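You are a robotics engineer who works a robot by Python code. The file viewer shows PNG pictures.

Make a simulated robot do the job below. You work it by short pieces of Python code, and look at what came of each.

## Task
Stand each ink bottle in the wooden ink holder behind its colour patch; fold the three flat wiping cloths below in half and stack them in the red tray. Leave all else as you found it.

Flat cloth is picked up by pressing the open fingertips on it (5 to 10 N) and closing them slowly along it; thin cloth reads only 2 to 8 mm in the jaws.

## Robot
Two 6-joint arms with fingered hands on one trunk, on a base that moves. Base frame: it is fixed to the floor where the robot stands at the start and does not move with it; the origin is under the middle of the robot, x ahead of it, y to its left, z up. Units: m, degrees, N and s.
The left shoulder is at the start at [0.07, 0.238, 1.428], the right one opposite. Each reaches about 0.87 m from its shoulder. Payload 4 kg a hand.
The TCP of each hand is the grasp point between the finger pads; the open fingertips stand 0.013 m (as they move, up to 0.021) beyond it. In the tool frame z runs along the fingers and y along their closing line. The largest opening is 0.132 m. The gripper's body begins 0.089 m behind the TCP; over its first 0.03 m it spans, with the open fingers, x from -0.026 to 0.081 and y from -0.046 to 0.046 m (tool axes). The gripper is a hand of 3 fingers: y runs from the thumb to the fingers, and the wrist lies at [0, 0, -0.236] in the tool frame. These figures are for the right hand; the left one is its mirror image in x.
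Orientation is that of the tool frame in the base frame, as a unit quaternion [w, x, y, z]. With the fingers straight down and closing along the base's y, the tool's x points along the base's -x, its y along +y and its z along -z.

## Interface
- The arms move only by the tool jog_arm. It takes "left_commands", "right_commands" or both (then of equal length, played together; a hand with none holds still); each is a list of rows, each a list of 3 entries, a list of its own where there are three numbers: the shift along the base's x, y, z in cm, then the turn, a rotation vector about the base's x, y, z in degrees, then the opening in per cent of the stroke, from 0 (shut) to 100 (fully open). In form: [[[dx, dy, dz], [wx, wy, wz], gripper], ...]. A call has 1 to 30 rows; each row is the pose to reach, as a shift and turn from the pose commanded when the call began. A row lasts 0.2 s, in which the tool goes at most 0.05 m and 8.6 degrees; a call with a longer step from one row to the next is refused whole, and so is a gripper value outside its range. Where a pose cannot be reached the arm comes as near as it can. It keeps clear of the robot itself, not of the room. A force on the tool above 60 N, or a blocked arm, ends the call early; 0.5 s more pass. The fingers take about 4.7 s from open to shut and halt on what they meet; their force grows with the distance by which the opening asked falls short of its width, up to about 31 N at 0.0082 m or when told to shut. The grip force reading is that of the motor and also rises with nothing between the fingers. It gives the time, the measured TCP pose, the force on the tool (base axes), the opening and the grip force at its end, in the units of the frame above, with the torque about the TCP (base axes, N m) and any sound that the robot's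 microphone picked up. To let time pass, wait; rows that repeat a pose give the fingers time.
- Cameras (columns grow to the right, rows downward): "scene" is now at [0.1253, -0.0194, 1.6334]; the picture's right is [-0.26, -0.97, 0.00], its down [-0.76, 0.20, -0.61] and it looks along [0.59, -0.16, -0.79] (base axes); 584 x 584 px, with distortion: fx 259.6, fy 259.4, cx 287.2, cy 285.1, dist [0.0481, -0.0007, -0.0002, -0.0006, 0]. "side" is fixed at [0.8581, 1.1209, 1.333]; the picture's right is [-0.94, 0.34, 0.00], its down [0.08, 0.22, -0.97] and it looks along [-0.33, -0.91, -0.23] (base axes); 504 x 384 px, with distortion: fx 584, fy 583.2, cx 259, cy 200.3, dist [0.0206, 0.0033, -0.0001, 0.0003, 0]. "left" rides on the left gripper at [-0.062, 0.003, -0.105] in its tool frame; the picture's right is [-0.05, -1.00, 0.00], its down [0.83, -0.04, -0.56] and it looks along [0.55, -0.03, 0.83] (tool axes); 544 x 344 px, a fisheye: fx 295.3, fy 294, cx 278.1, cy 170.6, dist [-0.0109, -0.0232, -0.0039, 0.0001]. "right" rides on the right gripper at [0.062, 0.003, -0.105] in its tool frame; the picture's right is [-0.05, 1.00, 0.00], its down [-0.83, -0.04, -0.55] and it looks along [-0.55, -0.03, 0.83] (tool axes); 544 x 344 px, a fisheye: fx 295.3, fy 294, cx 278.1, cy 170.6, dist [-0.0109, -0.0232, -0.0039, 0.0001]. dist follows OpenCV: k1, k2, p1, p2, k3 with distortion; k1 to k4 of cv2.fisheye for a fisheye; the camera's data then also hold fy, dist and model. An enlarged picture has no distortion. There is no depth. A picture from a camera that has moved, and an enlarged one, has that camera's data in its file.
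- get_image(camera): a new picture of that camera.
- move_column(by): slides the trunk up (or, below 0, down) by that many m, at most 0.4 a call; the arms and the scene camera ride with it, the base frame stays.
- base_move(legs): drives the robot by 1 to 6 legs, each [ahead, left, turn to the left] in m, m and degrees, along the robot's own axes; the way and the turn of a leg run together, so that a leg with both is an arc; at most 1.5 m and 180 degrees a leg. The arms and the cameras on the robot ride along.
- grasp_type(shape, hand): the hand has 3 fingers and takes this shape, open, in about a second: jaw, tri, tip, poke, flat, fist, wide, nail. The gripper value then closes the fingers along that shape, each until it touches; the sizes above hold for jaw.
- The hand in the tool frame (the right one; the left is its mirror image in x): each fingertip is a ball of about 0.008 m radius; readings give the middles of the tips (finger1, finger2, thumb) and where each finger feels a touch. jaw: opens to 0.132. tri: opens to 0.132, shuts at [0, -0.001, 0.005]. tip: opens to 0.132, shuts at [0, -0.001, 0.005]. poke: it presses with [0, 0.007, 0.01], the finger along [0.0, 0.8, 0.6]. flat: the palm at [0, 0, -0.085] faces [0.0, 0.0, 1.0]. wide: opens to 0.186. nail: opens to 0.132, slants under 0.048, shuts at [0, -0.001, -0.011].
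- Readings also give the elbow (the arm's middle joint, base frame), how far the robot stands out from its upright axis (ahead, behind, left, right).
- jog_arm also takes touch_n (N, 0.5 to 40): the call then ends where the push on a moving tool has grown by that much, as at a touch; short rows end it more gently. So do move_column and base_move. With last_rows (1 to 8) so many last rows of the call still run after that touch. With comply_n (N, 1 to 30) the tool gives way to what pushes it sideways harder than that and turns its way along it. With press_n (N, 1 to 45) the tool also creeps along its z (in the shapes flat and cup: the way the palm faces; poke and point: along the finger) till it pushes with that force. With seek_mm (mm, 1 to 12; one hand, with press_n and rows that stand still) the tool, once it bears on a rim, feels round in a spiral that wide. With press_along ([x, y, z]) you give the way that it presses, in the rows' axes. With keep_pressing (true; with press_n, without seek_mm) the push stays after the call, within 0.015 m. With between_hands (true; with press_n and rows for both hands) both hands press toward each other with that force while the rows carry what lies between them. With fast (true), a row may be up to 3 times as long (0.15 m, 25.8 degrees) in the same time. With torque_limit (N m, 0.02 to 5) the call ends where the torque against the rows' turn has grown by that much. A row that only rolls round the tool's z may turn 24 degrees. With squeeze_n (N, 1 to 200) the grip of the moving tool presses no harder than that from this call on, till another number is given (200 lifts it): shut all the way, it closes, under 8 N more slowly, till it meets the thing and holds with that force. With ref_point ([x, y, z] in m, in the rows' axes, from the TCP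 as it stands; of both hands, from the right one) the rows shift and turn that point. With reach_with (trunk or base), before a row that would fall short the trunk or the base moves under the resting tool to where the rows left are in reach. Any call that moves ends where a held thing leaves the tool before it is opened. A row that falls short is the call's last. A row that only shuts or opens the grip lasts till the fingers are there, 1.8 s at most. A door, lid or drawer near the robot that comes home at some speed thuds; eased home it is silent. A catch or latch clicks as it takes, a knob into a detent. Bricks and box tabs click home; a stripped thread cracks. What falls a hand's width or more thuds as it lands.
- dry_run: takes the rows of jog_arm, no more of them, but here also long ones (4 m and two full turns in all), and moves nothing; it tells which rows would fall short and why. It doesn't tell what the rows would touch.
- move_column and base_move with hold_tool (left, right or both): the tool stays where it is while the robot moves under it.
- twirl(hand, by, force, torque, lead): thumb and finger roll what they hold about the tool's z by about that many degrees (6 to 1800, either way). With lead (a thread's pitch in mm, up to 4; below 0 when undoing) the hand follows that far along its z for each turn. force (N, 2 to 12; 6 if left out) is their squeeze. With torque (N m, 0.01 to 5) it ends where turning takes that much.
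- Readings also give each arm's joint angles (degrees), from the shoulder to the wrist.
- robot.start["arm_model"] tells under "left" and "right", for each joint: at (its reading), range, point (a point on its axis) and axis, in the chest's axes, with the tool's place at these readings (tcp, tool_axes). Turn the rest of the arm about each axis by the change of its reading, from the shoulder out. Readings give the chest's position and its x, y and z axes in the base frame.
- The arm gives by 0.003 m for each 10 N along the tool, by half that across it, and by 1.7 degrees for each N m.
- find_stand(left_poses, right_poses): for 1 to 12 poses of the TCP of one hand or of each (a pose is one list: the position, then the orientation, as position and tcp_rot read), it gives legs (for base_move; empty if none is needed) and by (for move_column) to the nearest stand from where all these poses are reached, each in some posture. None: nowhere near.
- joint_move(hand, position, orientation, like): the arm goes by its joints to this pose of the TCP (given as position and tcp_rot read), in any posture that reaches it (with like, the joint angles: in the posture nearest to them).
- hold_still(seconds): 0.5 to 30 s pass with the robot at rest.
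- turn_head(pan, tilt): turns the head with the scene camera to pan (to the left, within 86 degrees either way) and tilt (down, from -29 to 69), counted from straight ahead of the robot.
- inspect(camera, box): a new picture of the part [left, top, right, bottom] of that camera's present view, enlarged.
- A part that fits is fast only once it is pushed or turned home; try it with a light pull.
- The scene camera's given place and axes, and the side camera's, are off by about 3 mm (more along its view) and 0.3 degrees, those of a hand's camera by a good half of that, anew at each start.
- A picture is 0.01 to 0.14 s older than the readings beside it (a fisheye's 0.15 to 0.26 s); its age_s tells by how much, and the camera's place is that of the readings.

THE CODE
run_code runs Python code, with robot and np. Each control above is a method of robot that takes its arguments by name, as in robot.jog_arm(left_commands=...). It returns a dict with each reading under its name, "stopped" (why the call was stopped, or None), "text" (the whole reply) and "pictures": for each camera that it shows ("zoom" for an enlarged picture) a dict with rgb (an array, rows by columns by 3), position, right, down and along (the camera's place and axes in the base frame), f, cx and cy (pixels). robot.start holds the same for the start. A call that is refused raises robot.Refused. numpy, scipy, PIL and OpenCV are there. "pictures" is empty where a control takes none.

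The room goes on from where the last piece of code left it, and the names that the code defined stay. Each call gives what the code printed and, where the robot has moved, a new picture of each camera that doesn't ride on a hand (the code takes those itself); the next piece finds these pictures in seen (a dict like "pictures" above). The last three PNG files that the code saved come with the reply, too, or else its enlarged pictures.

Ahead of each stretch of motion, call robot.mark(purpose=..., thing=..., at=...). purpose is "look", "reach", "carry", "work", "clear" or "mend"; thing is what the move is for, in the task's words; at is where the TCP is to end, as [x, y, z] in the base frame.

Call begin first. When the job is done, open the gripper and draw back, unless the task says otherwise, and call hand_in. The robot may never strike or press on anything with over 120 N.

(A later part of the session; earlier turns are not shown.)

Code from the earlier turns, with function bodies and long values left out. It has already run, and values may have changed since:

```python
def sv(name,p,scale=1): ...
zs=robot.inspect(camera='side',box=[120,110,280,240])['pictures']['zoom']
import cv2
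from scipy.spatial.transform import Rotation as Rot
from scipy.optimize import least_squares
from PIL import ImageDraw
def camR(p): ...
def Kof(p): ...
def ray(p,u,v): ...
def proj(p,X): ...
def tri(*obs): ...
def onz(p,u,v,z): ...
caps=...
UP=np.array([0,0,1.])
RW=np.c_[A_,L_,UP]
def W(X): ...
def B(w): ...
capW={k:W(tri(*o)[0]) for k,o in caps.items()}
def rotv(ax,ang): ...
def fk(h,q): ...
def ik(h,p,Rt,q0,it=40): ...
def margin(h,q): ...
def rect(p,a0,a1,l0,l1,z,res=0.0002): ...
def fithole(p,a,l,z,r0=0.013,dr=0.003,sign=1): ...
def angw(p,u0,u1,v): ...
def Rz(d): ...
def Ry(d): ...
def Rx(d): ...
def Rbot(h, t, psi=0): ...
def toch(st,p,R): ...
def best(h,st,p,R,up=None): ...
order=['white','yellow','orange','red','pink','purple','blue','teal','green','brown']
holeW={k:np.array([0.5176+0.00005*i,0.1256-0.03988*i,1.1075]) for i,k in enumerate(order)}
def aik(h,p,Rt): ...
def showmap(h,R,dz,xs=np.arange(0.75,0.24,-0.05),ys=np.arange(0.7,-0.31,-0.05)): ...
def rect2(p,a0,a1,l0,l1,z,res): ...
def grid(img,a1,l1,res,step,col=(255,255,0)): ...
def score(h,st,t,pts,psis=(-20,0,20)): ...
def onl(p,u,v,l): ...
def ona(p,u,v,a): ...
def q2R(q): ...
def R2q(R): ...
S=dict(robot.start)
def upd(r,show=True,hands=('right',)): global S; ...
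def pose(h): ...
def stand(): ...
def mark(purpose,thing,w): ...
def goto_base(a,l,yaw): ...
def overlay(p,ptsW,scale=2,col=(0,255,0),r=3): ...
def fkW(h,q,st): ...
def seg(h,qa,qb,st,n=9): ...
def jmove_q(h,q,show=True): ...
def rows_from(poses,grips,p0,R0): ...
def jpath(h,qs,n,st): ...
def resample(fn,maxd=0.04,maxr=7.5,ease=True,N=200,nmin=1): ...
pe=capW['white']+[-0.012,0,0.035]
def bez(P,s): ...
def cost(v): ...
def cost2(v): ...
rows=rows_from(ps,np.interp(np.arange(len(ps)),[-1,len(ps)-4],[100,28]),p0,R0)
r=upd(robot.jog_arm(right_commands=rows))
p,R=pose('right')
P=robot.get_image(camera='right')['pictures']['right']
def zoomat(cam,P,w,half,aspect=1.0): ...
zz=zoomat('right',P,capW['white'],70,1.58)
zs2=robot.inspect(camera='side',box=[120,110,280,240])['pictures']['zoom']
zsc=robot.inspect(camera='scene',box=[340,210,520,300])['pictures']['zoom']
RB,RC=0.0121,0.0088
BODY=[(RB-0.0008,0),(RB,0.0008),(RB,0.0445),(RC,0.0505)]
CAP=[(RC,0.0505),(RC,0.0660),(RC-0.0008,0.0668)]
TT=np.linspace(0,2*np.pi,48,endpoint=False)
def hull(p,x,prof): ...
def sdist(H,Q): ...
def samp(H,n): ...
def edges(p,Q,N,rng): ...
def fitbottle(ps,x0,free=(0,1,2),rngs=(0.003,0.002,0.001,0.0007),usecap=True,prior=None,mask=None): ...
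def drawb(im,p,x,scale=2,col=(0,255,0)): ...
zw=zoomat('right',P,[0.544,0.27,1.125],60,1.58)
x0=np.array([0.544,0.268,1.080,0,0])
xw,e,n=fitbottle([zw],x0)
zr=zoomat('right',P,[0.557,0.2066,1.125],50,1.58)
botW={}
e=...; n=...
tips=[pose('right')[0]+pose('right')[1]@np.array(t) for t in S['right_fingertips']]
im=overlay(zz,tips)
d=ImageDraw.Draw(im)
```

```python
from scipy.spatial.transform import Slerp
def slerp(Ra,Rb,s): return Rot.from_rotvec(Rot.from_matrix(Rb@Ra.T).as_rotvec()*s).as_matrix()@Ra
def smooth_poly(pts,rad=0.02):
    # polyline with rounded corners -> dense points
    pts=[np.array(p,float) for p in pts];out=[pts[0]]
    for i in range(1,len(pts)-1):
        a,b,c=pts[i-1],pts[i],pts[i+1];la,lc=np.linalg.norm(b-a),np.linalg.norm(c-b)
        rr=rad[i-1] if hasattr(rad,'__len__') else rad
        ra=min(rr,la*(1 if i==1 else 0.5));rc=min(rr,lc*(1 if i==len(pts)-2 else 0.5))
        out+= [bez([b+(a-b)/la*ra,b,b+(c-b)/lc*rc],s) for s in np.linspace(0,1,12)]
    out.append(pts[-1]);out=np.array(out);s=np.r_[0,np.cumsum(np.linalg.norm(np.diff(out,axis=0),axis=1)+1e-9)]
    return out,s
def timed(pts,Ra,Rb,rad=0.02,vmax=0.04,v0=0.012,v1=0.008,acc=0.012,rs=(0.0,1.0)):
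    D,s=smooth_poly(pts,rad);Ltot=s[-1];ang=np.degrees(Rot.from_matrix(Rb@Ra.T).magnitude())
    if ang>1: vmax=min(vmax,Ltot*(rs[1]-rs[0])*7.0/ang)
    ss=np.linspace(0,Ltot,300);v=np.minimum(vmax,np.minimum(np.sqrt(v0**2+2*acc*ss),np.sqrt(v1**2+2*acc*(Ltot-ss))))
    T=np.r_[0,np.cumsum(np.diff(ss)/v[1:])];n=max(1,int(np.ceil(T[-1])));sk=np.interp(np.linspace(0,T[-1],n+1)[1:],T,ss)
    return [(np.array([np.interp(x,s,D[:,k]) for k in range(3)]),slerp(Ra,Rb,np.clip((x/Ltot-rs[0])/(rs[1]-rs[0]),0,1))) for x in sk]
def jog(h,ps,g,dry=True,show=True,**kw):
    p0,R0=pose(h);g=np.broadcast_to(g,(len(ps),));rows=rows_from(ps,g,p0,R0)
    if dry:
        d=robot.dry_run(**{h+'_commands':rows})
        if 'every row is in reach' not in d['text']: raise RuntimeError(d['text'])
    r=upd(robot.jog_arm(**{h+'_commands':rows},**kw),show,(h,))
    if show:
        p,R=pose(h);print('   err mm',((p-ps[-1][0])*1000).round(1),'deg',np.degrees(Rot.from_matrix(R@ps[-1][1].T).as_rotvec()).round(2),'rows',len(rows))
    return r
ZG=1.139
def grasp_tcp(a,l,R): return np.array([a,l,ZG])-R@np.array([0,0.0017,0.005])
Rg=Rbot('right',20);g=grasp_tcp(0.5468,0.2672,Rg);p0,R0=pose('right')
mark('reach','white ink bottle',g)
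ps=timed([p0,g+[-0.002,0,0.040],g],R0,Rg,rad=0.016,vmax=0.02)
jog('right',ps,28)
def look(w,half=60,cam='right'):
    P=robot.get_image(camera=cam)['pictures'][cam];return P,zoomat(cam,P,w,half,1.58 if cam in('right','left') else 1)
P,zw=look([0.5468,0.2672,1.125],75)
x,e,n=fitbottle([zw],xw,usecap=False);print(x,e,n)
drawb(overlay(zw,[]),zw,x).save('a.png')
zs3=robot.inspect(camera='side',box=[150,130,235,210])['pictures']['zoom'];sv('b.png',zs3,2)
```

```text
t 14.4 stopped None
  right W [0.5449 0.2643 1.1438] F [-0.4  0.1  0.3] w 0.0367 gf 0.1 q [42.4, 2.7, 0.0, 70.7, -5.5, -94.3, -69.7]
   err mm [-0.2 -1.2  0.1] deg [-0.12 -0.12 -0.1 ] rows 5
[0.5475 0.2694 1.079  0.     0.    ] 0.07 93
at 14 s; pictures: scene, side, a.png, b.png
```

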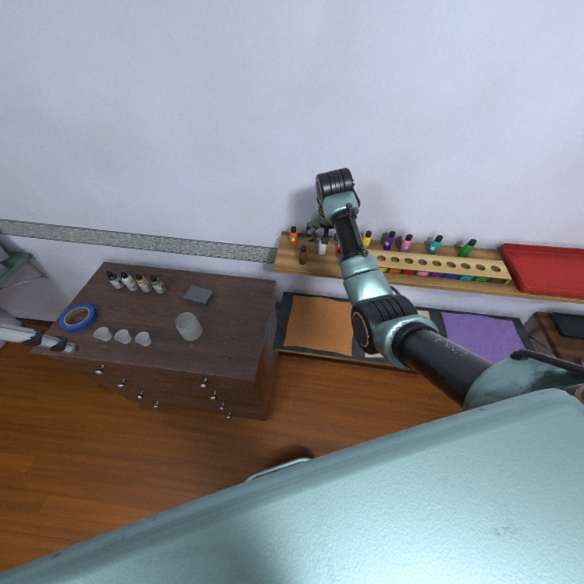

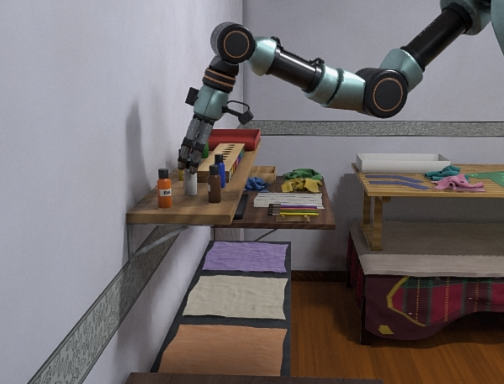

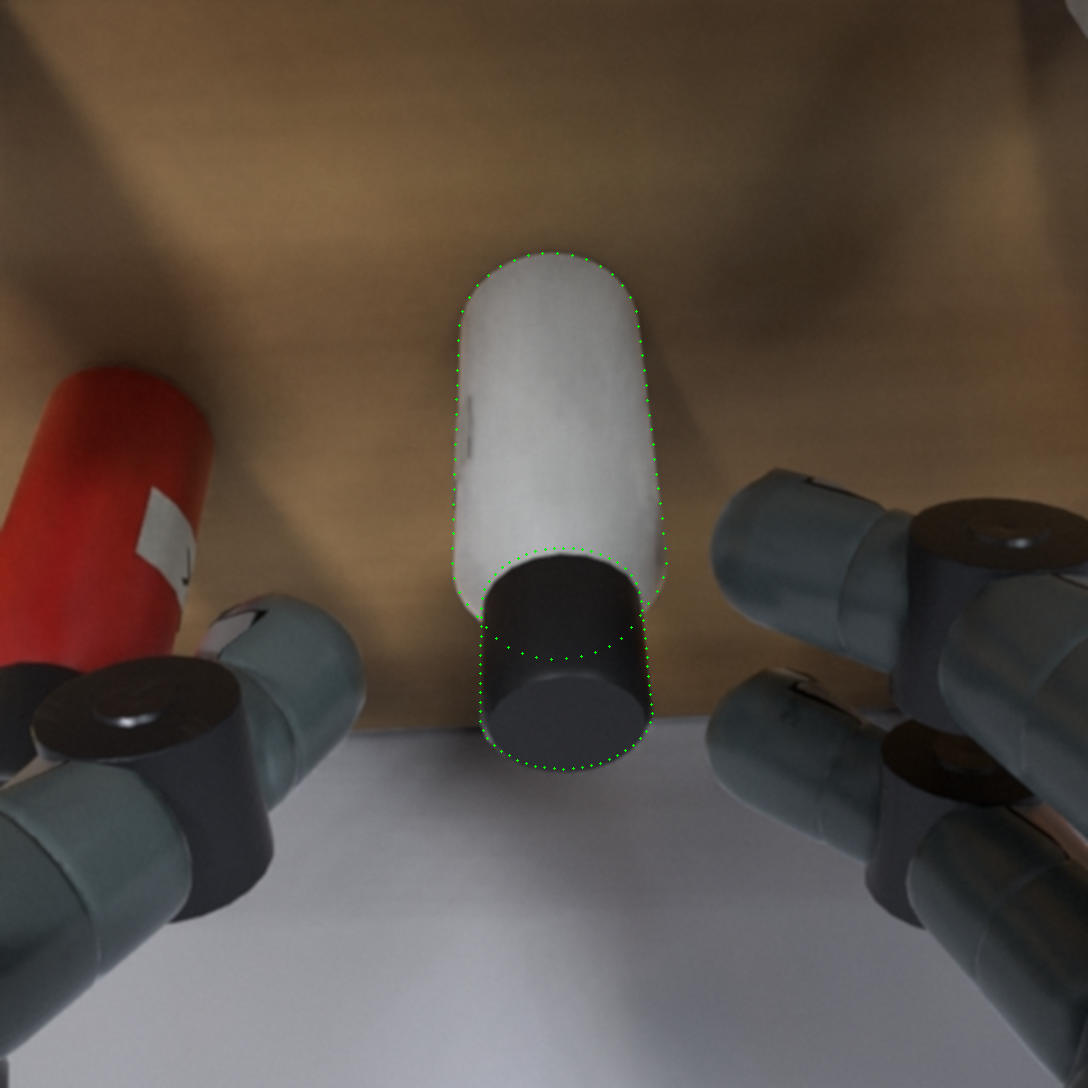

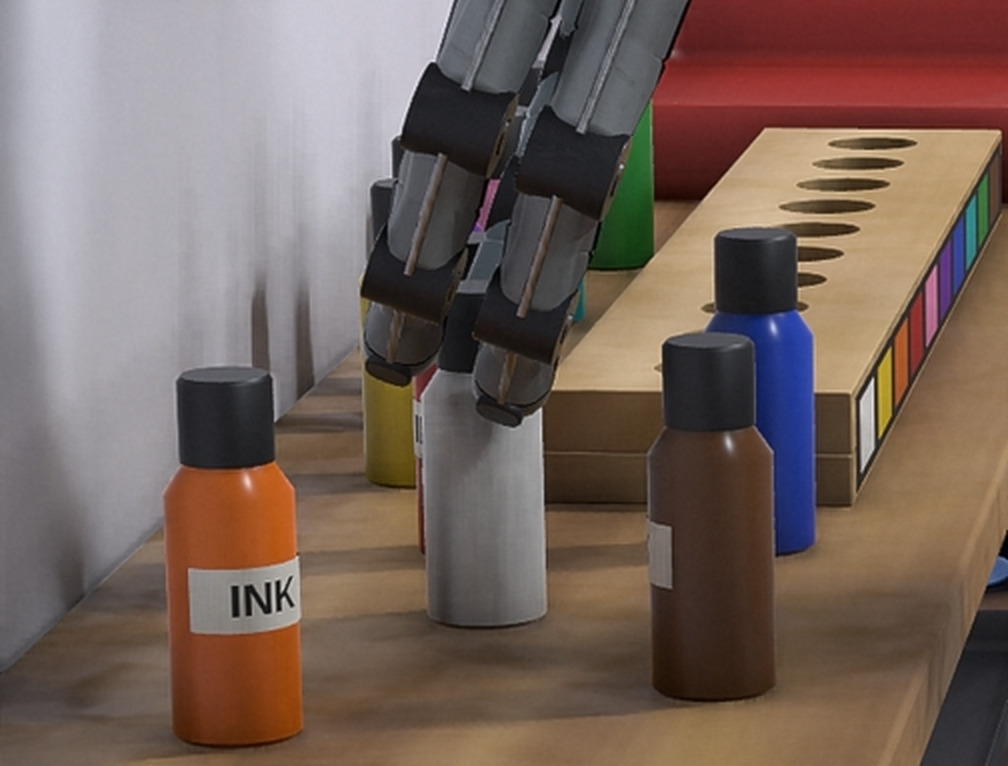

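```python
p0,R0=pose('right')
r=jog('right',[(p0,R0)],0,squeeze_n=10);print([l for l in r['text'].split('\n') if 'touch' in l or 'tips' in l or 'sound' in l])
P,zw=look([0.5468,0.2672,1.115],55)
x2,e,n=fitbottle([zw],x,free=(0,1,2,3,4),usecap=False);print(x2,np.degrees(x2[3:]),e,n)
drawb(overlay(zw,[]),zw,x).save('a.png')
zs3=robot.inspect(camera='side',box=[150,130,235,210])['pictures']['zoom'];sv('b.png',zs3,2)
```

```text
t 16.3 stopped None
  right W [0.5447 0.2647 1.1447] F [-0.1  0.3  1.3] w 0.0106 gf 10.3 q [42.5, 2.7, 0.0, 70.7, -5.5, -94.3, -69.7]
   err mm [-0.2  0.3  0.9] deg [0. 0. 0.] rows 1
['left_fingertips: [[-0.0113, 0.0739, 0.0046], [0.0127, 0.0737, 0.0045], [0.0004, -0.0755, 0.0037]]', 'right_fingertips: [[0.0115, 0.0109, 0.0049], [-0.0118, 0.0121, 0.0054], [0.0004, -0.0147, 0.0032]]', 'right_touch: [[0.0067, 0.0076, 0.0114], [-0.0086, 0.0069, 0.0034], [-0.0014, -0.0074, 0.0041]]']
[ 0.5437  0.269   1.0925  0.0008 -0.2441] [  0.0462 -13.9846] 0.173 43
at 16 s; pictures: scene, side, a.png, b.png
```

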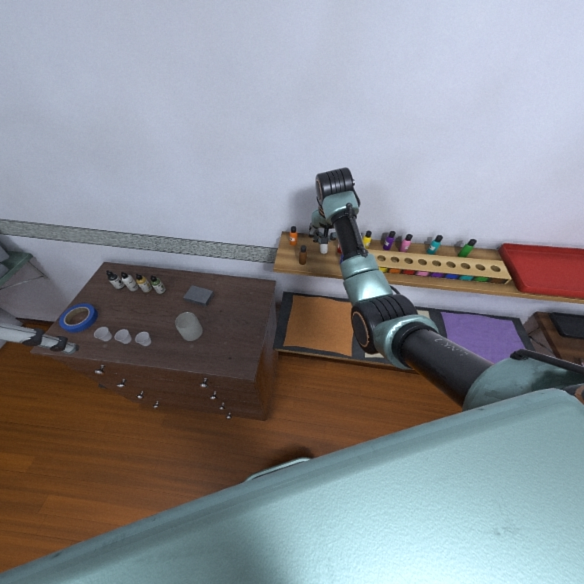

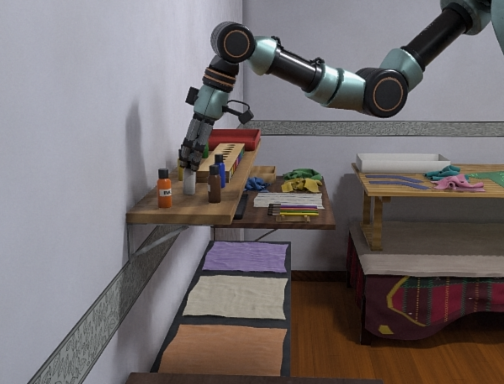

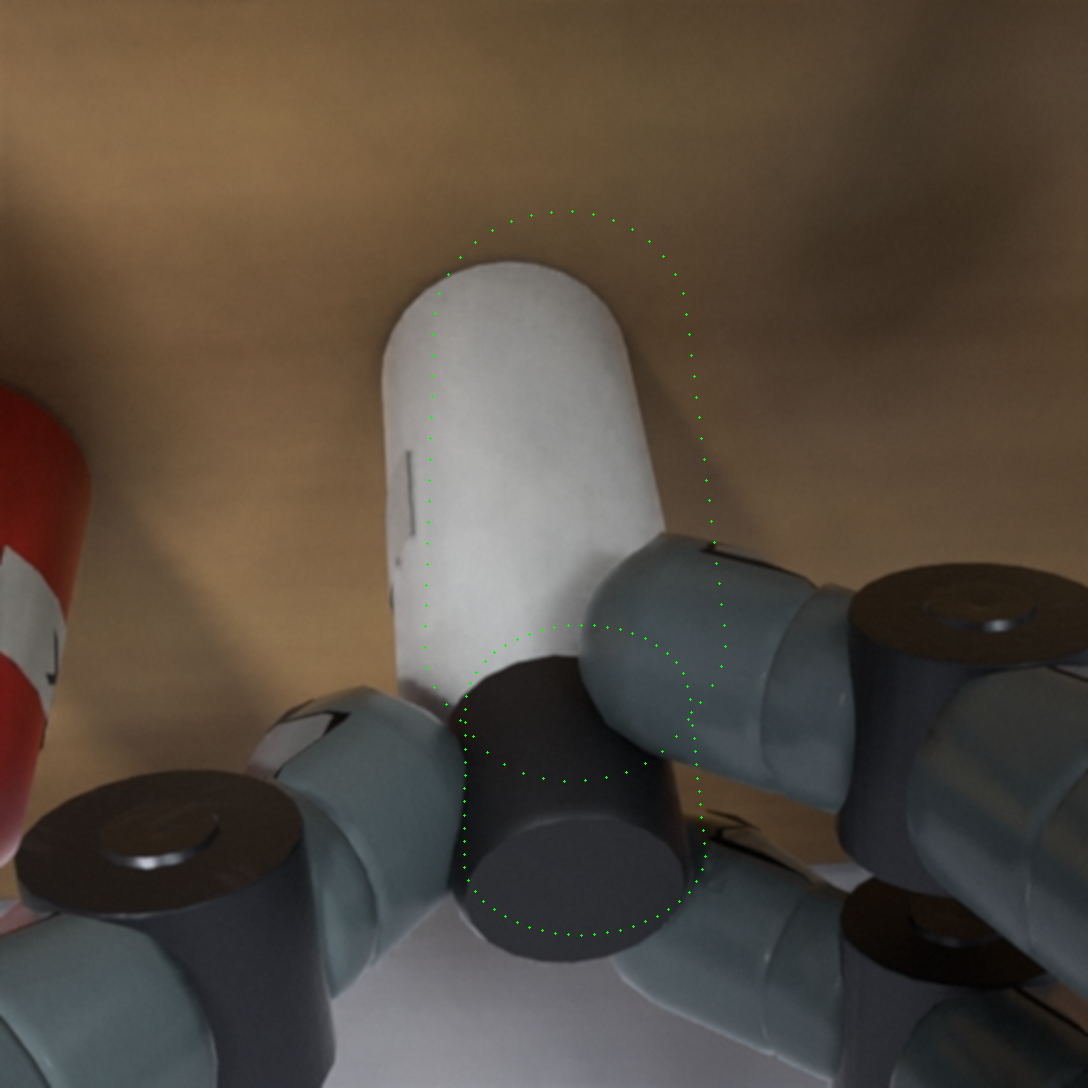

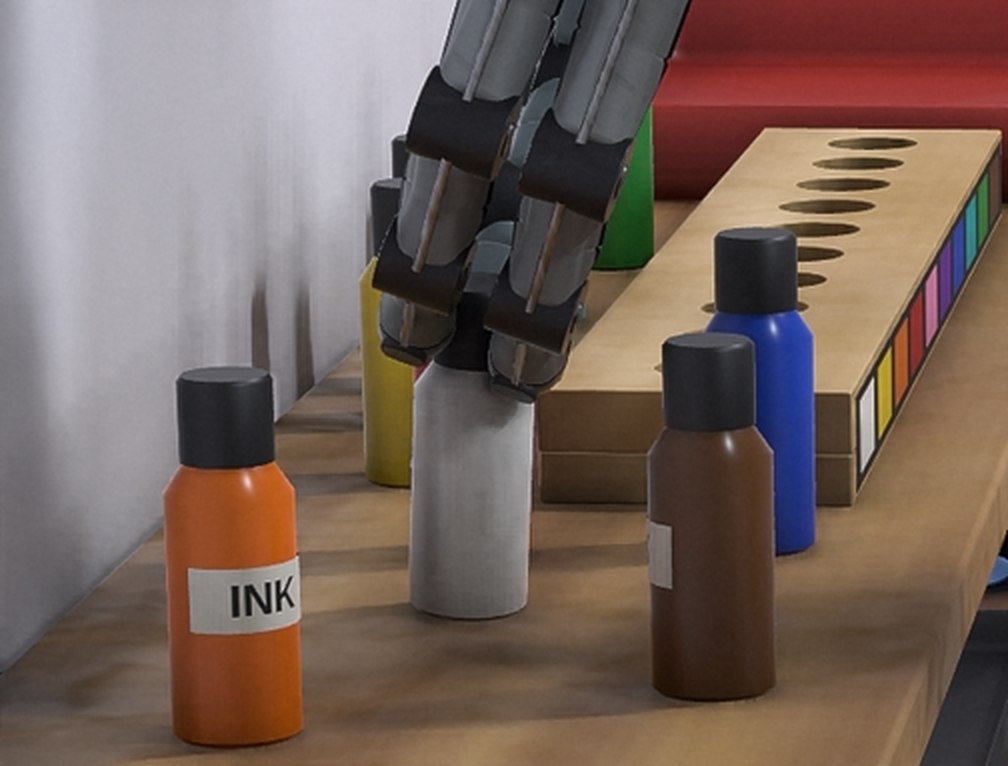

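```python
BODY=[(RB-0.0008,0),(RB,0.0008),(RB,0.0450),(RC,0.0510)];CAP=[(RC,0.0512),(RC,0.0662),(RC-0.0008,0.0670)]
def fingermask(h='right',rad=0.0095):
    p,R=pose(h);tips=[np.array(t) for t in S[h+'_fingertips']];balls=[]
    for i,t in enumerate(tips):
        sg=1 if i<2 else -1
        for k in np.linspace(0,0.04,9):
            balls.append(p+R@(t+[0,0.002,0]+k*np.array([0,sg*0.75,-0.65])))
    def m(pic,Q):
        if np.linalg.norm(W(pic['position'])-p)>0.2: return np.ones(len(Q),bool)
        ok=np.ones(len(Q),bool)
        for b in balls:
            c=proj(pic,B(b));rr=rad*pic['f']/np.linalg.norm(B(b)-pic['position']);ok&=np.linalg.norm(Q-c,axis=1)>rr
        return ok
    return m
def axis_of(x): return Rot.from_rotvec([x[3],x[4],0]).as_matrix()[:,2]
def from_pts(bot,top):
    d=np.array(top)-bot;d/=np.linalg.norm(d);rv=np.cross([0,0,1],d);return np.r_[bot,rv[0],rv[1]]
x0=from_pts([0.5515,0.2635,1.079],[0.5485,0.2685,1.146])
x2,e,n=fitbottle([zw],x0,free=(0,1,2,3,4),rngs=(0.002,0.001,0.0006),mask=fingermask(),prior=lambda y:[(y[2]-1.0795)*1000*0.3]);print(x2,np.degrees(x2[3:]),e,n)
drawb(overlay(zw,[]),zw,x2).save('a.png')
# side camera offset from the standing bottle
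xs,e,n=fitbottle([zs2],[0.5465,0.2692,1.081,0,0],free=(0,2));print('side standing',xs,e,n)
offS=xs[:3]-np.array([0.5475,0.2692,1.079]);print(offS)
def shifted(p,off):
    q=dict(p);q['position']=np.array(p['position'])-B(off);return q
sd=shifted(zs3,offS)
def sidemask(zmax):
    return None
mk=fingermask()
def mk2(pic,Q):
    if pic is sd: return Q[:,1]>proj(sd,B(x2[:3]+[0,0,0.040]))[1]
    return mk(pic,Q)
x3,e,n=fitbottle([zw,sd],x2,free=(0,1,2,3,4),rngs=(0.0015,0.001,0.0006),mask=mk2);print(x3,np.degrees(x3[3:]),e,n)
drawb(overlay(sd,[]),sd,x3).save('b.png')
```

```text
[ 0.5518  0.2637  1.0802 -0.0732 -0.0484] [-4.1968 -2.7717] 0.057 90
side standing [0.5443 0.2692 1.0827 0.     0.    ] 0.133 121
[-0.0032  0.      0.0037]
[ 0.5519  0.2637  1.0801 -0.0726 -0.0509] [-4.1572 -2.9147] 0.088 163
at 16 s; pictures: a.png, b.png
```

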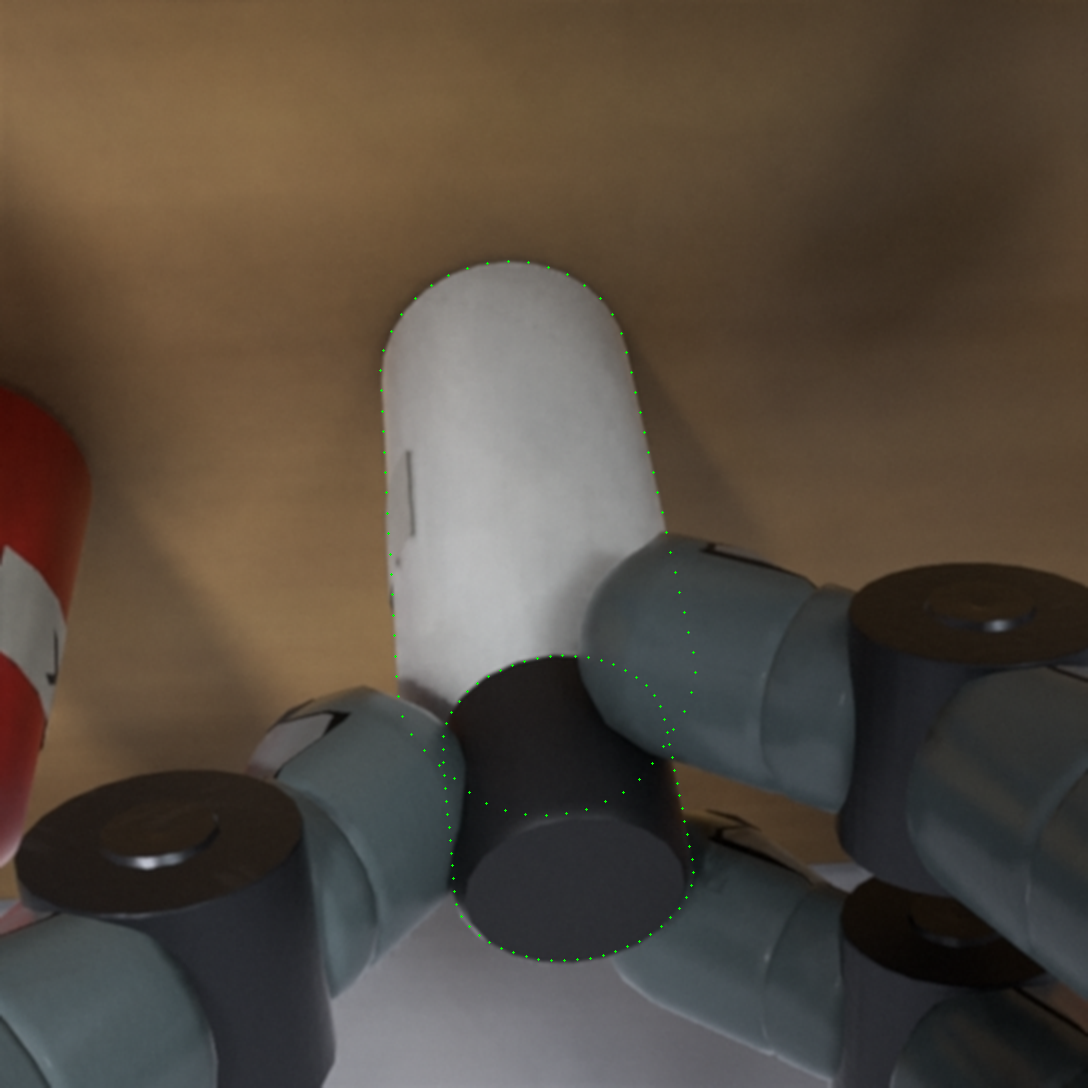

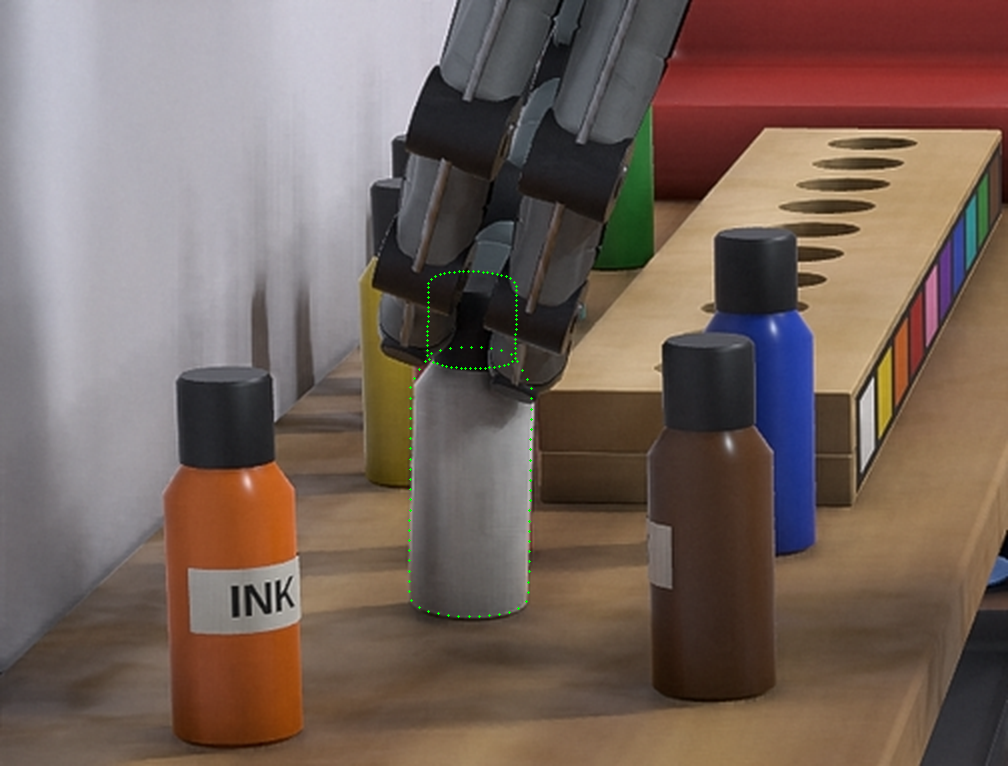

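```python
ZS=1.079;ZH=1.104
holeH={k:np.array([v[0]+0.002,v[1]+0.002,ZH]) for k,v in holeW.items()}
def inhand(x):
    p,R=pose('right');return R.T@(x[:3]-p),R.T@axis_of(x)
def upright(R,ax_t):
    d=R@ax_t;v=np.cross(d,UP);n=np.linalg.norm(v)
    return Rot.from_rotvec(v/(n+1e-12)*np.arcsin(n)).as_matrix()@R
def predicted(H):
    p,R=pose('right');b=p+R@H[0];return from_pts(b,b+R@H[1])
def carry_poses(H,wps,dpsi=0,rad=0.03,vmax=0.04):
    p0,R0=pose('right');R1=Rz(dpsi)@upright(R0,H[1]);b0=p0+R0@H[0]
    ps=timed([b0]+list(wps),R0,R1,rad=rad,vmax=vmax,v0=0.01,v1=0.006,acc=0.010,rs=(0.1,0.8))
    return [(b-R@H[0],R) for b,R in ps]
H=inhand(x2);hw=holeH['white']
ps=carry_poses(H,[[0.552,0.2637,1.160],[0.527,hw[1]+0.01,1.160],hw+[0,0,0.009]],dpsi=8,rad=[0.035,0.035])
for p,R in ps: print(p+R@H[0],round(best('right',stand(),p,R,False)[0],1))
mark('carry','white ink bottle',ps[-1][0]-[0,0,0.023])
r=jog('right',ps,0)
xp=predicted(H);P,zw=look(xp[:3]+[0,0,0.02],62)
x,e,n=fitbottle([zw],xp,free=(0,1,2,3,4),rngs=(0.002,0.001,0.0006),mask=fingermask(),prior=lambda y:[(y[2]-xp[2])*1000*0.5]);print(xp,x,np.degrees(x[3:]),e,n)
im=drawb(overlay(zw,list(holeH.values())),zw,x);im.save('a.png')
```

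```text
[0.5518 0.2637 1.0944] 19.1
[0.5519 0.2637 1.1173] 16.1
[0.5508 0.2577 1.1479] 11.7
[0.5443 0.2247 1.16  ] 8.0
[0.537  0.1879 1.16  ] 6.4
[0.5298 0.1536 1.1568] 6.5
[0.5241 0.1348 1.1392] 8.8
[0.521  0.1295 1.1221] 11.0
[0.5196 0.1276 1.113 ] 12.2
t 19.1 stopped None
  right W [0.5171 0.124  1.1768] F [-0.3  0.3  0. ] w 0.0089 gf 10.6 q [32.5, 28.0, 0.0, 88.1, 27.2, -102.8, -75.6]
   err mm [ 0.8  0.7 -0.8] deg [0.09 0.02 0.24] rows 9
[0.5204 0.1284 1.1122 0.0016 0.0003] [ 0.5228  0.1278  1.1118 -0.0077 -0.0368] [-0.439  -2.1104] 0.055 91
at 19 s; pictures: scene, side, a.png
```

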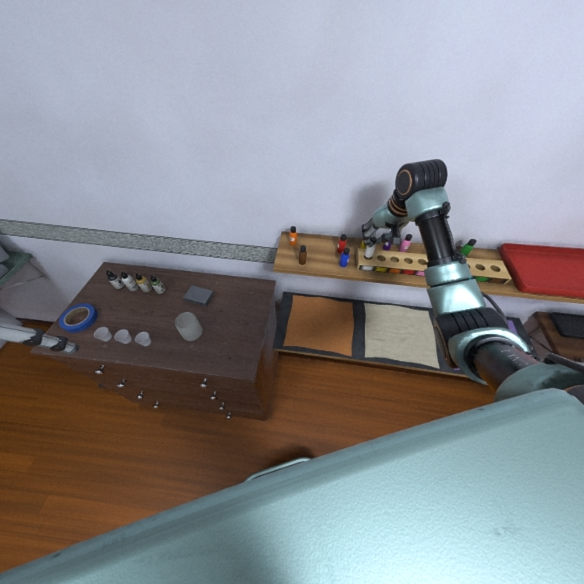

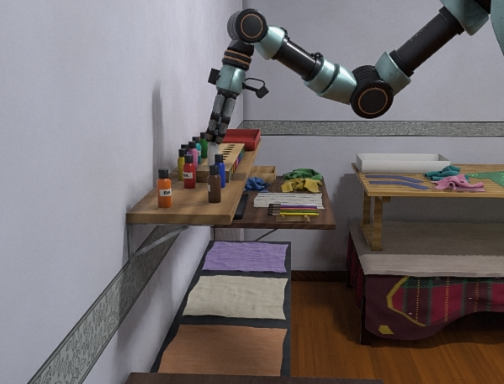

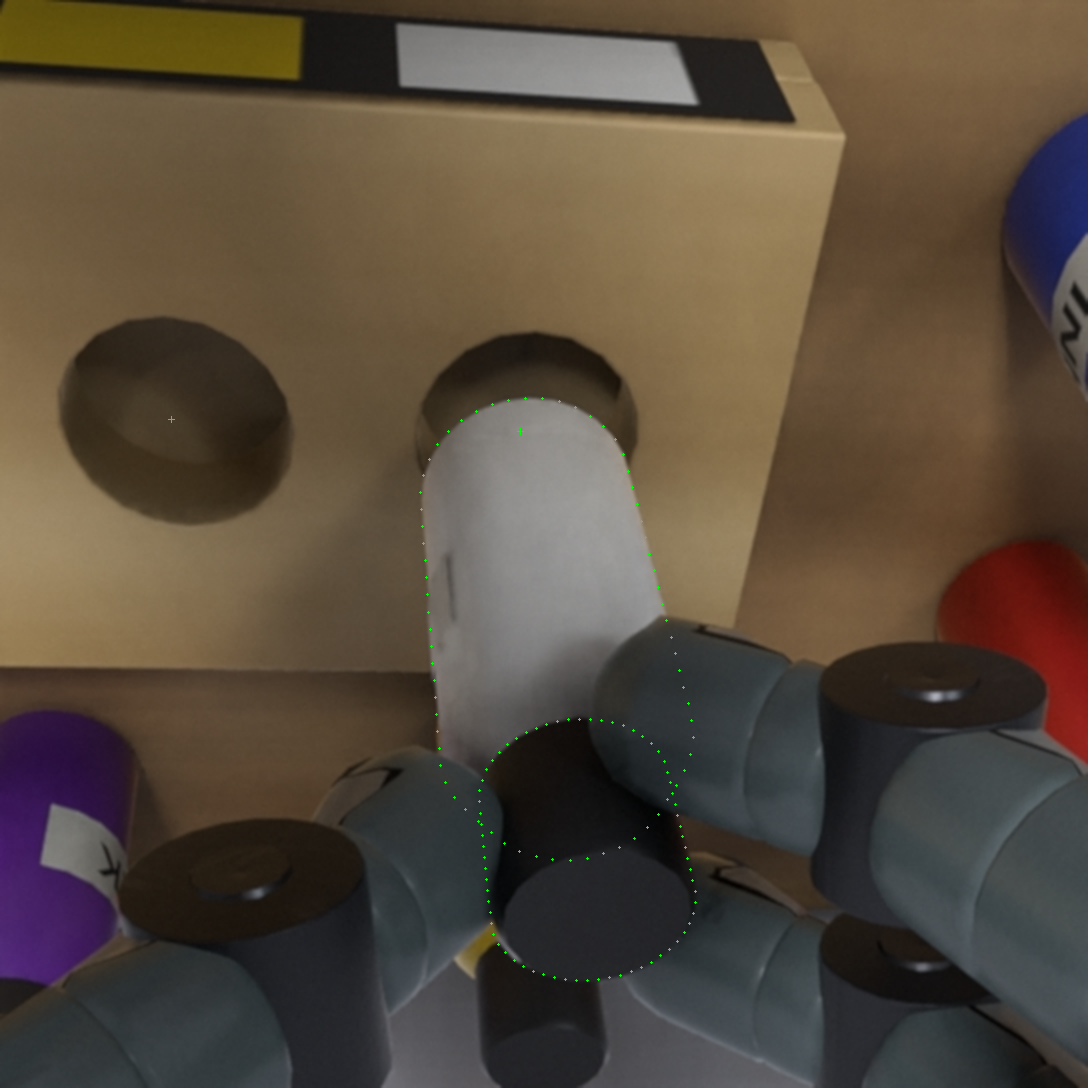

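```python
RH=0.01285
def fitholes(p,cs,xb=None,freez=False,mask=None,rngs=(0.003,0.0015,0.0007)):
    cs=np.array(cs,float);d=np.zeros(3);T=np.linspace(0,2*np.pi,90,endpoint=False)
    circ=lambda c:proj(p,(c+np.c_[RH*np.cos(T),RH*np.sin(T),0*T])@RW.T)
    for rg in rngs:
        obs=[]
        for c in cs:
            sc=p['f']/np.linalg.norm(B(c)-p['position']);Hh=circ(c+d);Q=Hh.copy()
            if xb is not None: Q=Q[sdist(hull(p,xb,BODY),Q)[0]>(rg+0.0004)*sc]
            if mask is not None and len(Q): Q=Q[mask(p,Q)]
            if len(Q)<3: continue
            E,ok=edges(p,Q,sdist(Hh,Q)[1],rg*sc)
            if ok.sum():obs.append((c,E[ok],sc))
        fr=[0,1,2] if freez else [0,1]
        def f(v):
            y=d.copy();y[fr]=v
            return np.concatenate([sdist(circ(c+y),E)[0]/sc*1000 for c,E,sc in obs])
        s=least_squares(f,d[fr]+1e-5,loss='cauchy',f_scale=max(0.15,rg*150),x_scale=1e-3);d[fr]=s.x
    return d,round(float(np.median(np.abs(s.fun))),3),int((np.abs(s.fun)<0.3).sum())
print(fitholes(zw,[holeH['white']],x))
print(fitholes(zw,[holeH['yellow']],x))
print(fitholes(zw,[holeH['white'],holeH['yellow']],x,freez=True))
```

```text
(array([0.0008, 0.0007, 0.    ]), 0.07, 43)
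(array([0.0009, 0.0006, 0.    ]), 0.072, 89)
(array([0.0006, 0.0007, 0.0005]), 0.076, 135)
at 19 s; pictures: none, as the robot has not moved
```

```python
for k in holeH: holeH[k]=holeH[k]+[0.0007,0.0007,0.0004]
def insert(x,hole,name,touch=3.0,extra=(0,0)):
    H=inhand(x);p0,R0=pose('right');R1=upright(R0,H[1]);hole=np.array(hole)+[extra[0],extra[1],0]
    zs_=[x[2]-0.002,hole[2]+0.003]+list(hole[2]-np.array([0.001,0.005,0.009,0.012,0.0145,0.0165]))
    ps=[(np.array([hole[0],hole[1],z])-R1@H[0],R1) for z in zs_]
    mark('carry',name+' ink bottle',ps[-2][0])
    r=jog('right',ps,0,touch_n=touch)
    xp=predicted(H);print('bottom depth mm',round((hole[2]-xp[2])*1000,1),'moment',S['right_moment'],[l for l in r['text'].split('\n') if 'sound' in l.lower()])
    return xp
xp=insert(x,holeH['white'],'white')
P,zw=look(xp[:3]+[0,0,0.03],62)
im=drawb(overlay(zw,list(holeH.values())),zw,xp);im.save('a.png')
```

```text
t 21.4 stopped stopped in row 8 (right hand): the force on the tool changed by as much as was asked; the commanded pose now lies on the row's line, as far along as the tool got
  right W [0.5163 0.1241 1.1564] F [-0.6 -0.5  1.2] w 0.0089 gf 9.8 q [32.2, 27.4, 0.0, 85.0, 27.5, -101.4, -76.4]
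   err mm [-0.6  0.1  3.4] deg [ 0.2  -0.14  0.23] rows 8
bottom depth mm 13.1 moment [-0.06, 0.0, -0.01] []
at 21 s; pictures: scene, side, a.png
```

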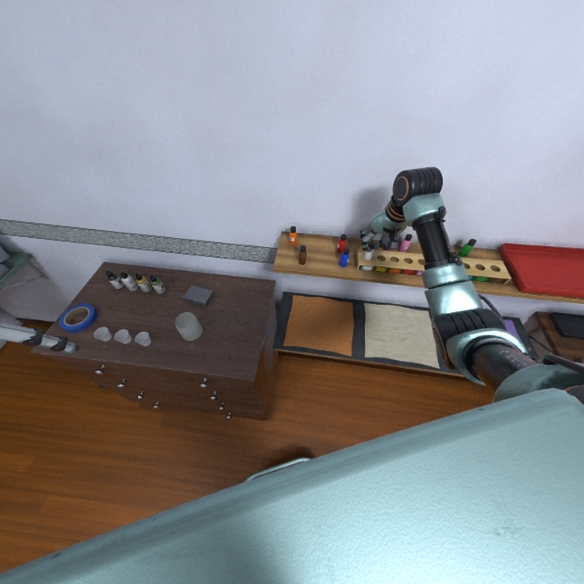

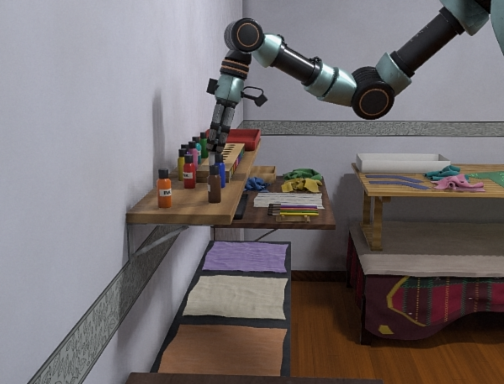

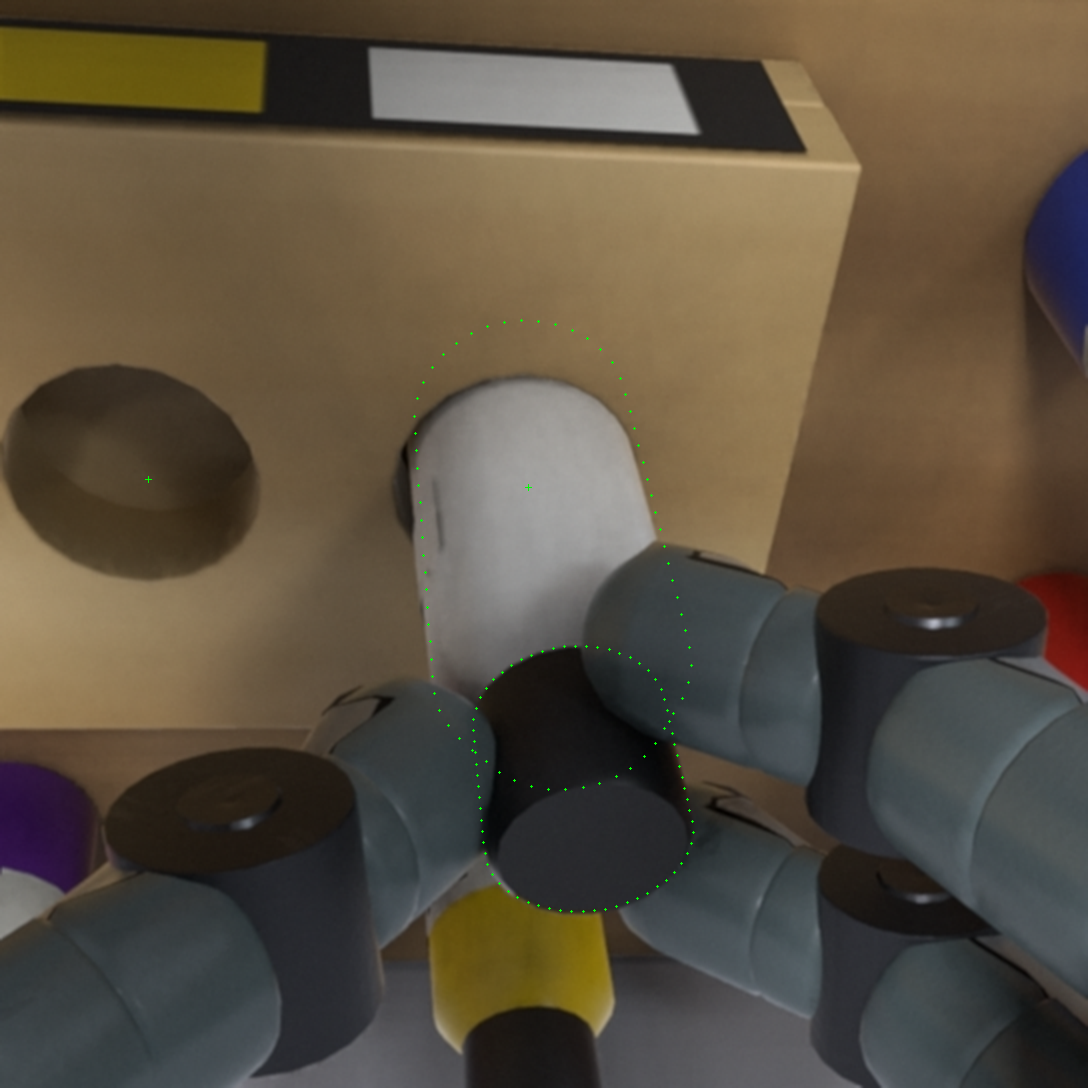

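```python
print('holes',fitholes(zw,[holeH['yellow']],xp))
p,R=pose('right')
def tool_on_x(pic,u,v,xt,p,R):
    o,d=ray(pic,u,v);o=R.T@(W(o)-p);d=R.T@W(d);return o+d*(xt-o[0])/d[0]
print('f1 knuckle',tool_on_x(zw,930/2,607/2,0.022,p,R),'edge',tool_on_x(zw,818/2,615/2,0.022,p,R))
print('thumb knuckle',tool_on_x(zw,232/2,800/2,0.011,p,R),'edge',tool_on_x(zw,107/2,825/2,0.011,p,R))
sv('a.png',P,2)
print(S['right_fingertips'])
st=stand()
for k in order[1:]:
    b=botW[k];print(k,b[:2],[ (t,psi,round(best('right',st,grasp_tcp(b[0],b[1],Rbot('right',t,psi))+[0,0,0.03],Rbot('right',t,psi),False)[0]),round(best('right',st,holeH[k]+[0,0,0.08],Rbot('right',t,psi),False)[0])) for t in (10,13) for psi in (-10,0,15)])
```

```text
holes (array([-0.0001, -0.0016,  0.    ]), 0.057, 83)
f1 knuckle [ 0.022   0.0269 -0.0141] edge [ 0.022   0.0195 -0.0145]
thumb knuckle [ 0.011  -0.0208 -0.0161] edge [ 0.011  -0.0289 -0.0188]
[[0.0113, 0.0099, 0.0053], [-0.0118, 0.0121, 0.0054], [-0.0004, -0.0151, 0.0044]]
yellow [0.5847 0.1301] [(10, -10, 16, 4), (10, 0, 16, 5), (10, 15, 17, 6), (13, -10, 16, 6), (13, 0, 17, 7), (13, 15, 17, 8)]
orange [0.5745 0.3667] [(10, -10, -99, 6), (10, 0, -99, 7), (10, 15, -99, 8), (13, -10, -99, 8), (13, 0, -99, 9), (13, 15, 18, 10)]
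red [0.5579 0.2069] [(10, -10, 12, 8), (10, 0, 13, 9), (10, 15, 13, 10), (13, -10, 13, 10), (13, 0, 13, 12), (13, 15, 14, 13)]
pink [0.5849 0.0086] [(10, -10, 17, 11), (10, 0, 18, 12), (10, 15, 18, 13), (13, -10, 18, 13), (13, 0, 19, 15), (13, 15, 20, 16)]
purple [0.5934 0.0579] [(10, -10, 18, 14), (10, 0, 18, 14), (10, 15, 19, 15), (13, -10, 18, 17), (13, 0, 19, 18), (13, 15, 20, 19)]
blue [0.4975 0.1969] [(10, -10, 2, 16), (10, 0, 3, 17), (10, 15, 3, 18), (13, -10, 4, 20), (13, 0, 4, 21), (13, 15, 5, 22)]
teal [ 0.5911 -0.0794] [(10, -10, 23, 19), (10, 0, 23, 20), (10, 15, 24, 20), (13, -10, 24, 23), (13, 0, 24, 24), (13, 15, 25, 24)]
green [ 0.584  -0.1709] [(10, -10, 18, 22), (10, 0, -99, 22), (10, 15, -99, 22), (13, -10, 30, 26), (13, 0, 29, 26), (13, 15, 19, 26)]
brown [0.4906 0.3258] [(10, -10, 8, 24), (10, 0, 8, 24), (10, 15, 8, 24), (13, -10, 9, 27), (13, 0, 9, 28), (13, 15, 9, 27)]
at 21 s; pictures: a.png
```

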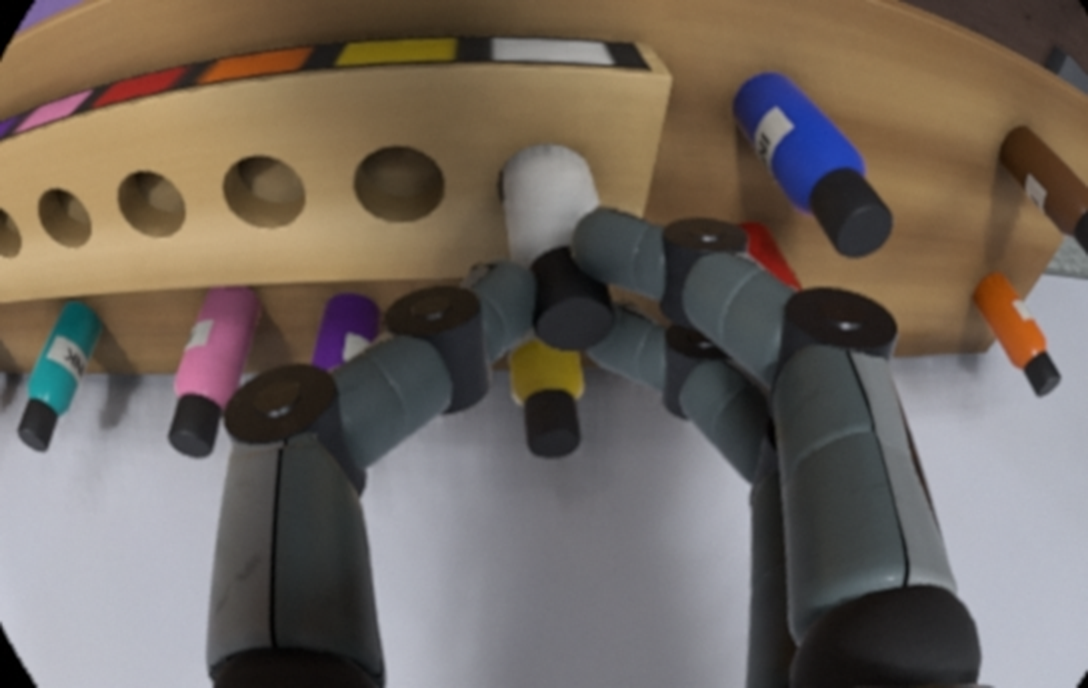

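```python
ZG=1.1405;CO=np.array([0.0015,0.0016]);OPEN=22
botH={k:np.array([v[0]+0.0015,v[1]+0.002,ZS,0,0]) for k,v in botW.items()}
PSI=dict(yellow=0,orange=15,red=5,pink=-10,purple=0,blue=10,teal=0,green=-5,brown=5)
TILT=dict(yellow=13,orange=14,red=13,pink=13,purple=14,blue=14,teal=13,green=13,brown=13)
def gpose(k):
    R=Rbot('right',TILT[k],PSI[k]);c=botH[k][:2]-(Rz(PSI[k])@np.r_[CO,0])[:2];return grasp_tcp(c[0],c[1],R),R
def tiltup(ps,mn=4.0):
    # add forward tilt where the wrist pitch nears its end
    st=stand();need=[]
    for p,R in ps:
        t=0
        while t<15:
            m,q=best('right',st,p,Ry(-t)@R,False)
            if q is None or 115-abs(q[5])>=mn:break
            t+=0.5
        need.append(t)
    need=np.array(need,float)
    for i in range(1,len(need)):need[i]=max(need[i],need[i-1]-2.5)
    for i in range(len(need)-2,-1,-1):need[i]=max(need[i],need[i+1]-2.5)
    need[-1]=0
    return [(p,Ry(-t)@R) for (p,R),t in zip(ps,need)]
def release_and_reach(prev,k,zc=1.187):
    p0,R0=pose('right');g,Rg=gpose(k)
    mark('clear',prev+' ink bottle',p0)
    jog('right',[(p0,R0)],17,dry=False,show=False)
    p0,R0=pose('right');e=g+[0,0,0.027];far=np.linalg.norm((e-p0)[:2])
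    ps=timed([p0,[p0[0],p0[1],zc],[e[0],e[1],zc-0.003],e],R0,Rg,rad=[0.018,0.016],vmax=0.042,v0=0.012,v1=0.008,rs=(0.15,0.9))
    mark('reach',k+' ink bottle',g)
    jog('right',tiltup(ps),np.interp(np.arange(len(ps)),[1,3],[17,OPEN]))
    return sight(k)
def sight(k):
    P,zw=look(botH[k][:3]+[0,0,0.035],62)
    x,e,n=fitbottle([zw],botH[k],free=(0,1),mask=fingermask())
    print('seen',k,x[:2],'shift mm',((x-botH[k])[:2]*1000).round(1),e,n)
    drawb(overlay(zw,[],1),zw,x,1).save('s.png')
    if n<85 or e>0.25: sv('full.png',P,2);raise RuntimeError('bottle not where expected')
    botH[k]=x;return x
x=release_and_reach('white','yellow')
```

```text
t 24.0 stopped None
  right W [0.583 0.128 1.173] F [-0.1 -0.2  0.1] w 0.0293 gf 0.0 q [50.1, 20.1, 0.0, 60.1, 10.9, -98.7, -78.0]
   err mm [-0.5 -0.8  0.6] deg [-0.05  0.21 -0.35] rows 5
seen yellow [0.587 0.13 ] shift mm [ 0.8 -2.2] 0.078 131
at 24 s; pictures: scene, side, s.png
```

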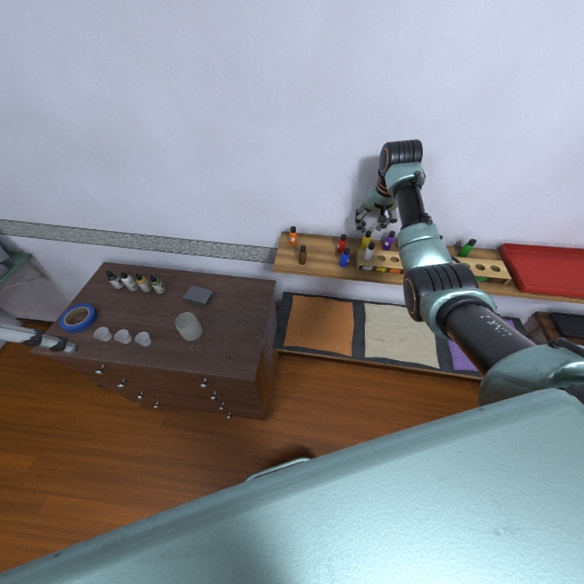

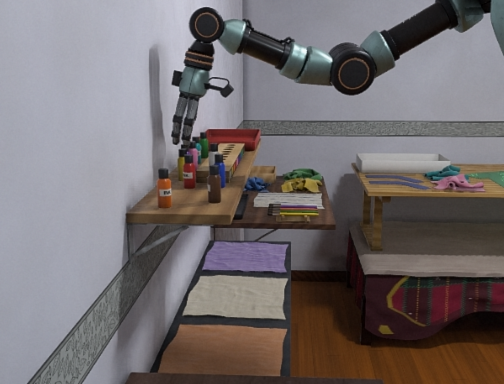

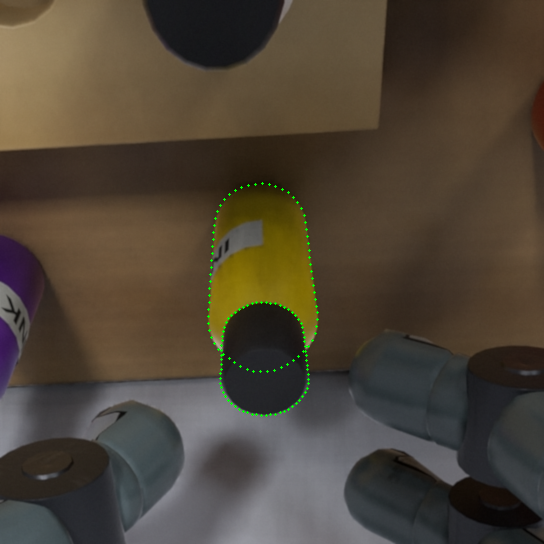

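```python
def fitheld(xp,zprior=0.5,half=62):
    global zw
    P,zw=look(xp[:3]+[0,0,0.025],half);mk=fingermask();res=[]
    top=xp[:3]+axis_of(xp)*0.06
    for da,dl in ((0,0),(0.003,0),(-0.003,0),(0,0.003),(0,-0.003),(0.004,-0.004)):
        x0=from_pts(xp[:3]+[da,dl,0],top)
        x,e,n=fitbottle([zw],x0,free=(0,1,2,3,4),rngs=(0.002,0.001,0.0006),mask=mk,prior=lambda y:[(y[2]-xp[2])*1000*zprior])
        res.append((n,-e,x))
        if n>=85 and e<0.1:break
    n,e,x=max(res,key=lambda r:r[:2])
    print('held',x[:3],'tilt',np.degrees(x[3:]).round(2),-e,n,'vs pred mm',((x-xp)[:3]*1000).round(1));return x,n
def grasp(k):
    p0,R0=pose('right');g,Rg=gpose(k)
    ps=[(g+[0,0,dz],Rg) for dz in (0.018,0.008,0.002,0,0)]
    mark('reach',k+' ink bottle',g)
    r=jog('right',ps,[OPEN]*4+[0],squeeze_n=10);print('   touch',S.get('right_touch'))
    x,n=fitheld(botH[k].copy(),0.3)
    drawb(overlay(zw,[],1),zw,x,1).save('g.png')
    if n<55 or not 0.006<S['right_width']<0.02: raise RuntimeError('odd grasp')
    return x
x=grasp('yellow')
```

```text
t 26.8 stopped None
  right W [0.5853 0.1275 1.1446] F [-0.2  0.3  0.5] w 0.0094 gf 7.4 q [48.5, 19.8, 0.0, 57.7, 11.0, -94.4, -78.6]
   err mm [ 0.9  0.9 -0.8] deg [-0.03 -0.24  0.24] rows 5
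   touch [[0.007, 0.0089, 0.0054], [-0.0065, 0.0083, 0.004], [-0.0001, -0.0054, 0.0037]]
held [0.5905 0.1299 1.0794] tilt [-2.1  -2.98] 0.048 84 vs pred mm [ 3.5 -0.   0.4]
at 27 s; pictures: scene, side, g.png
```

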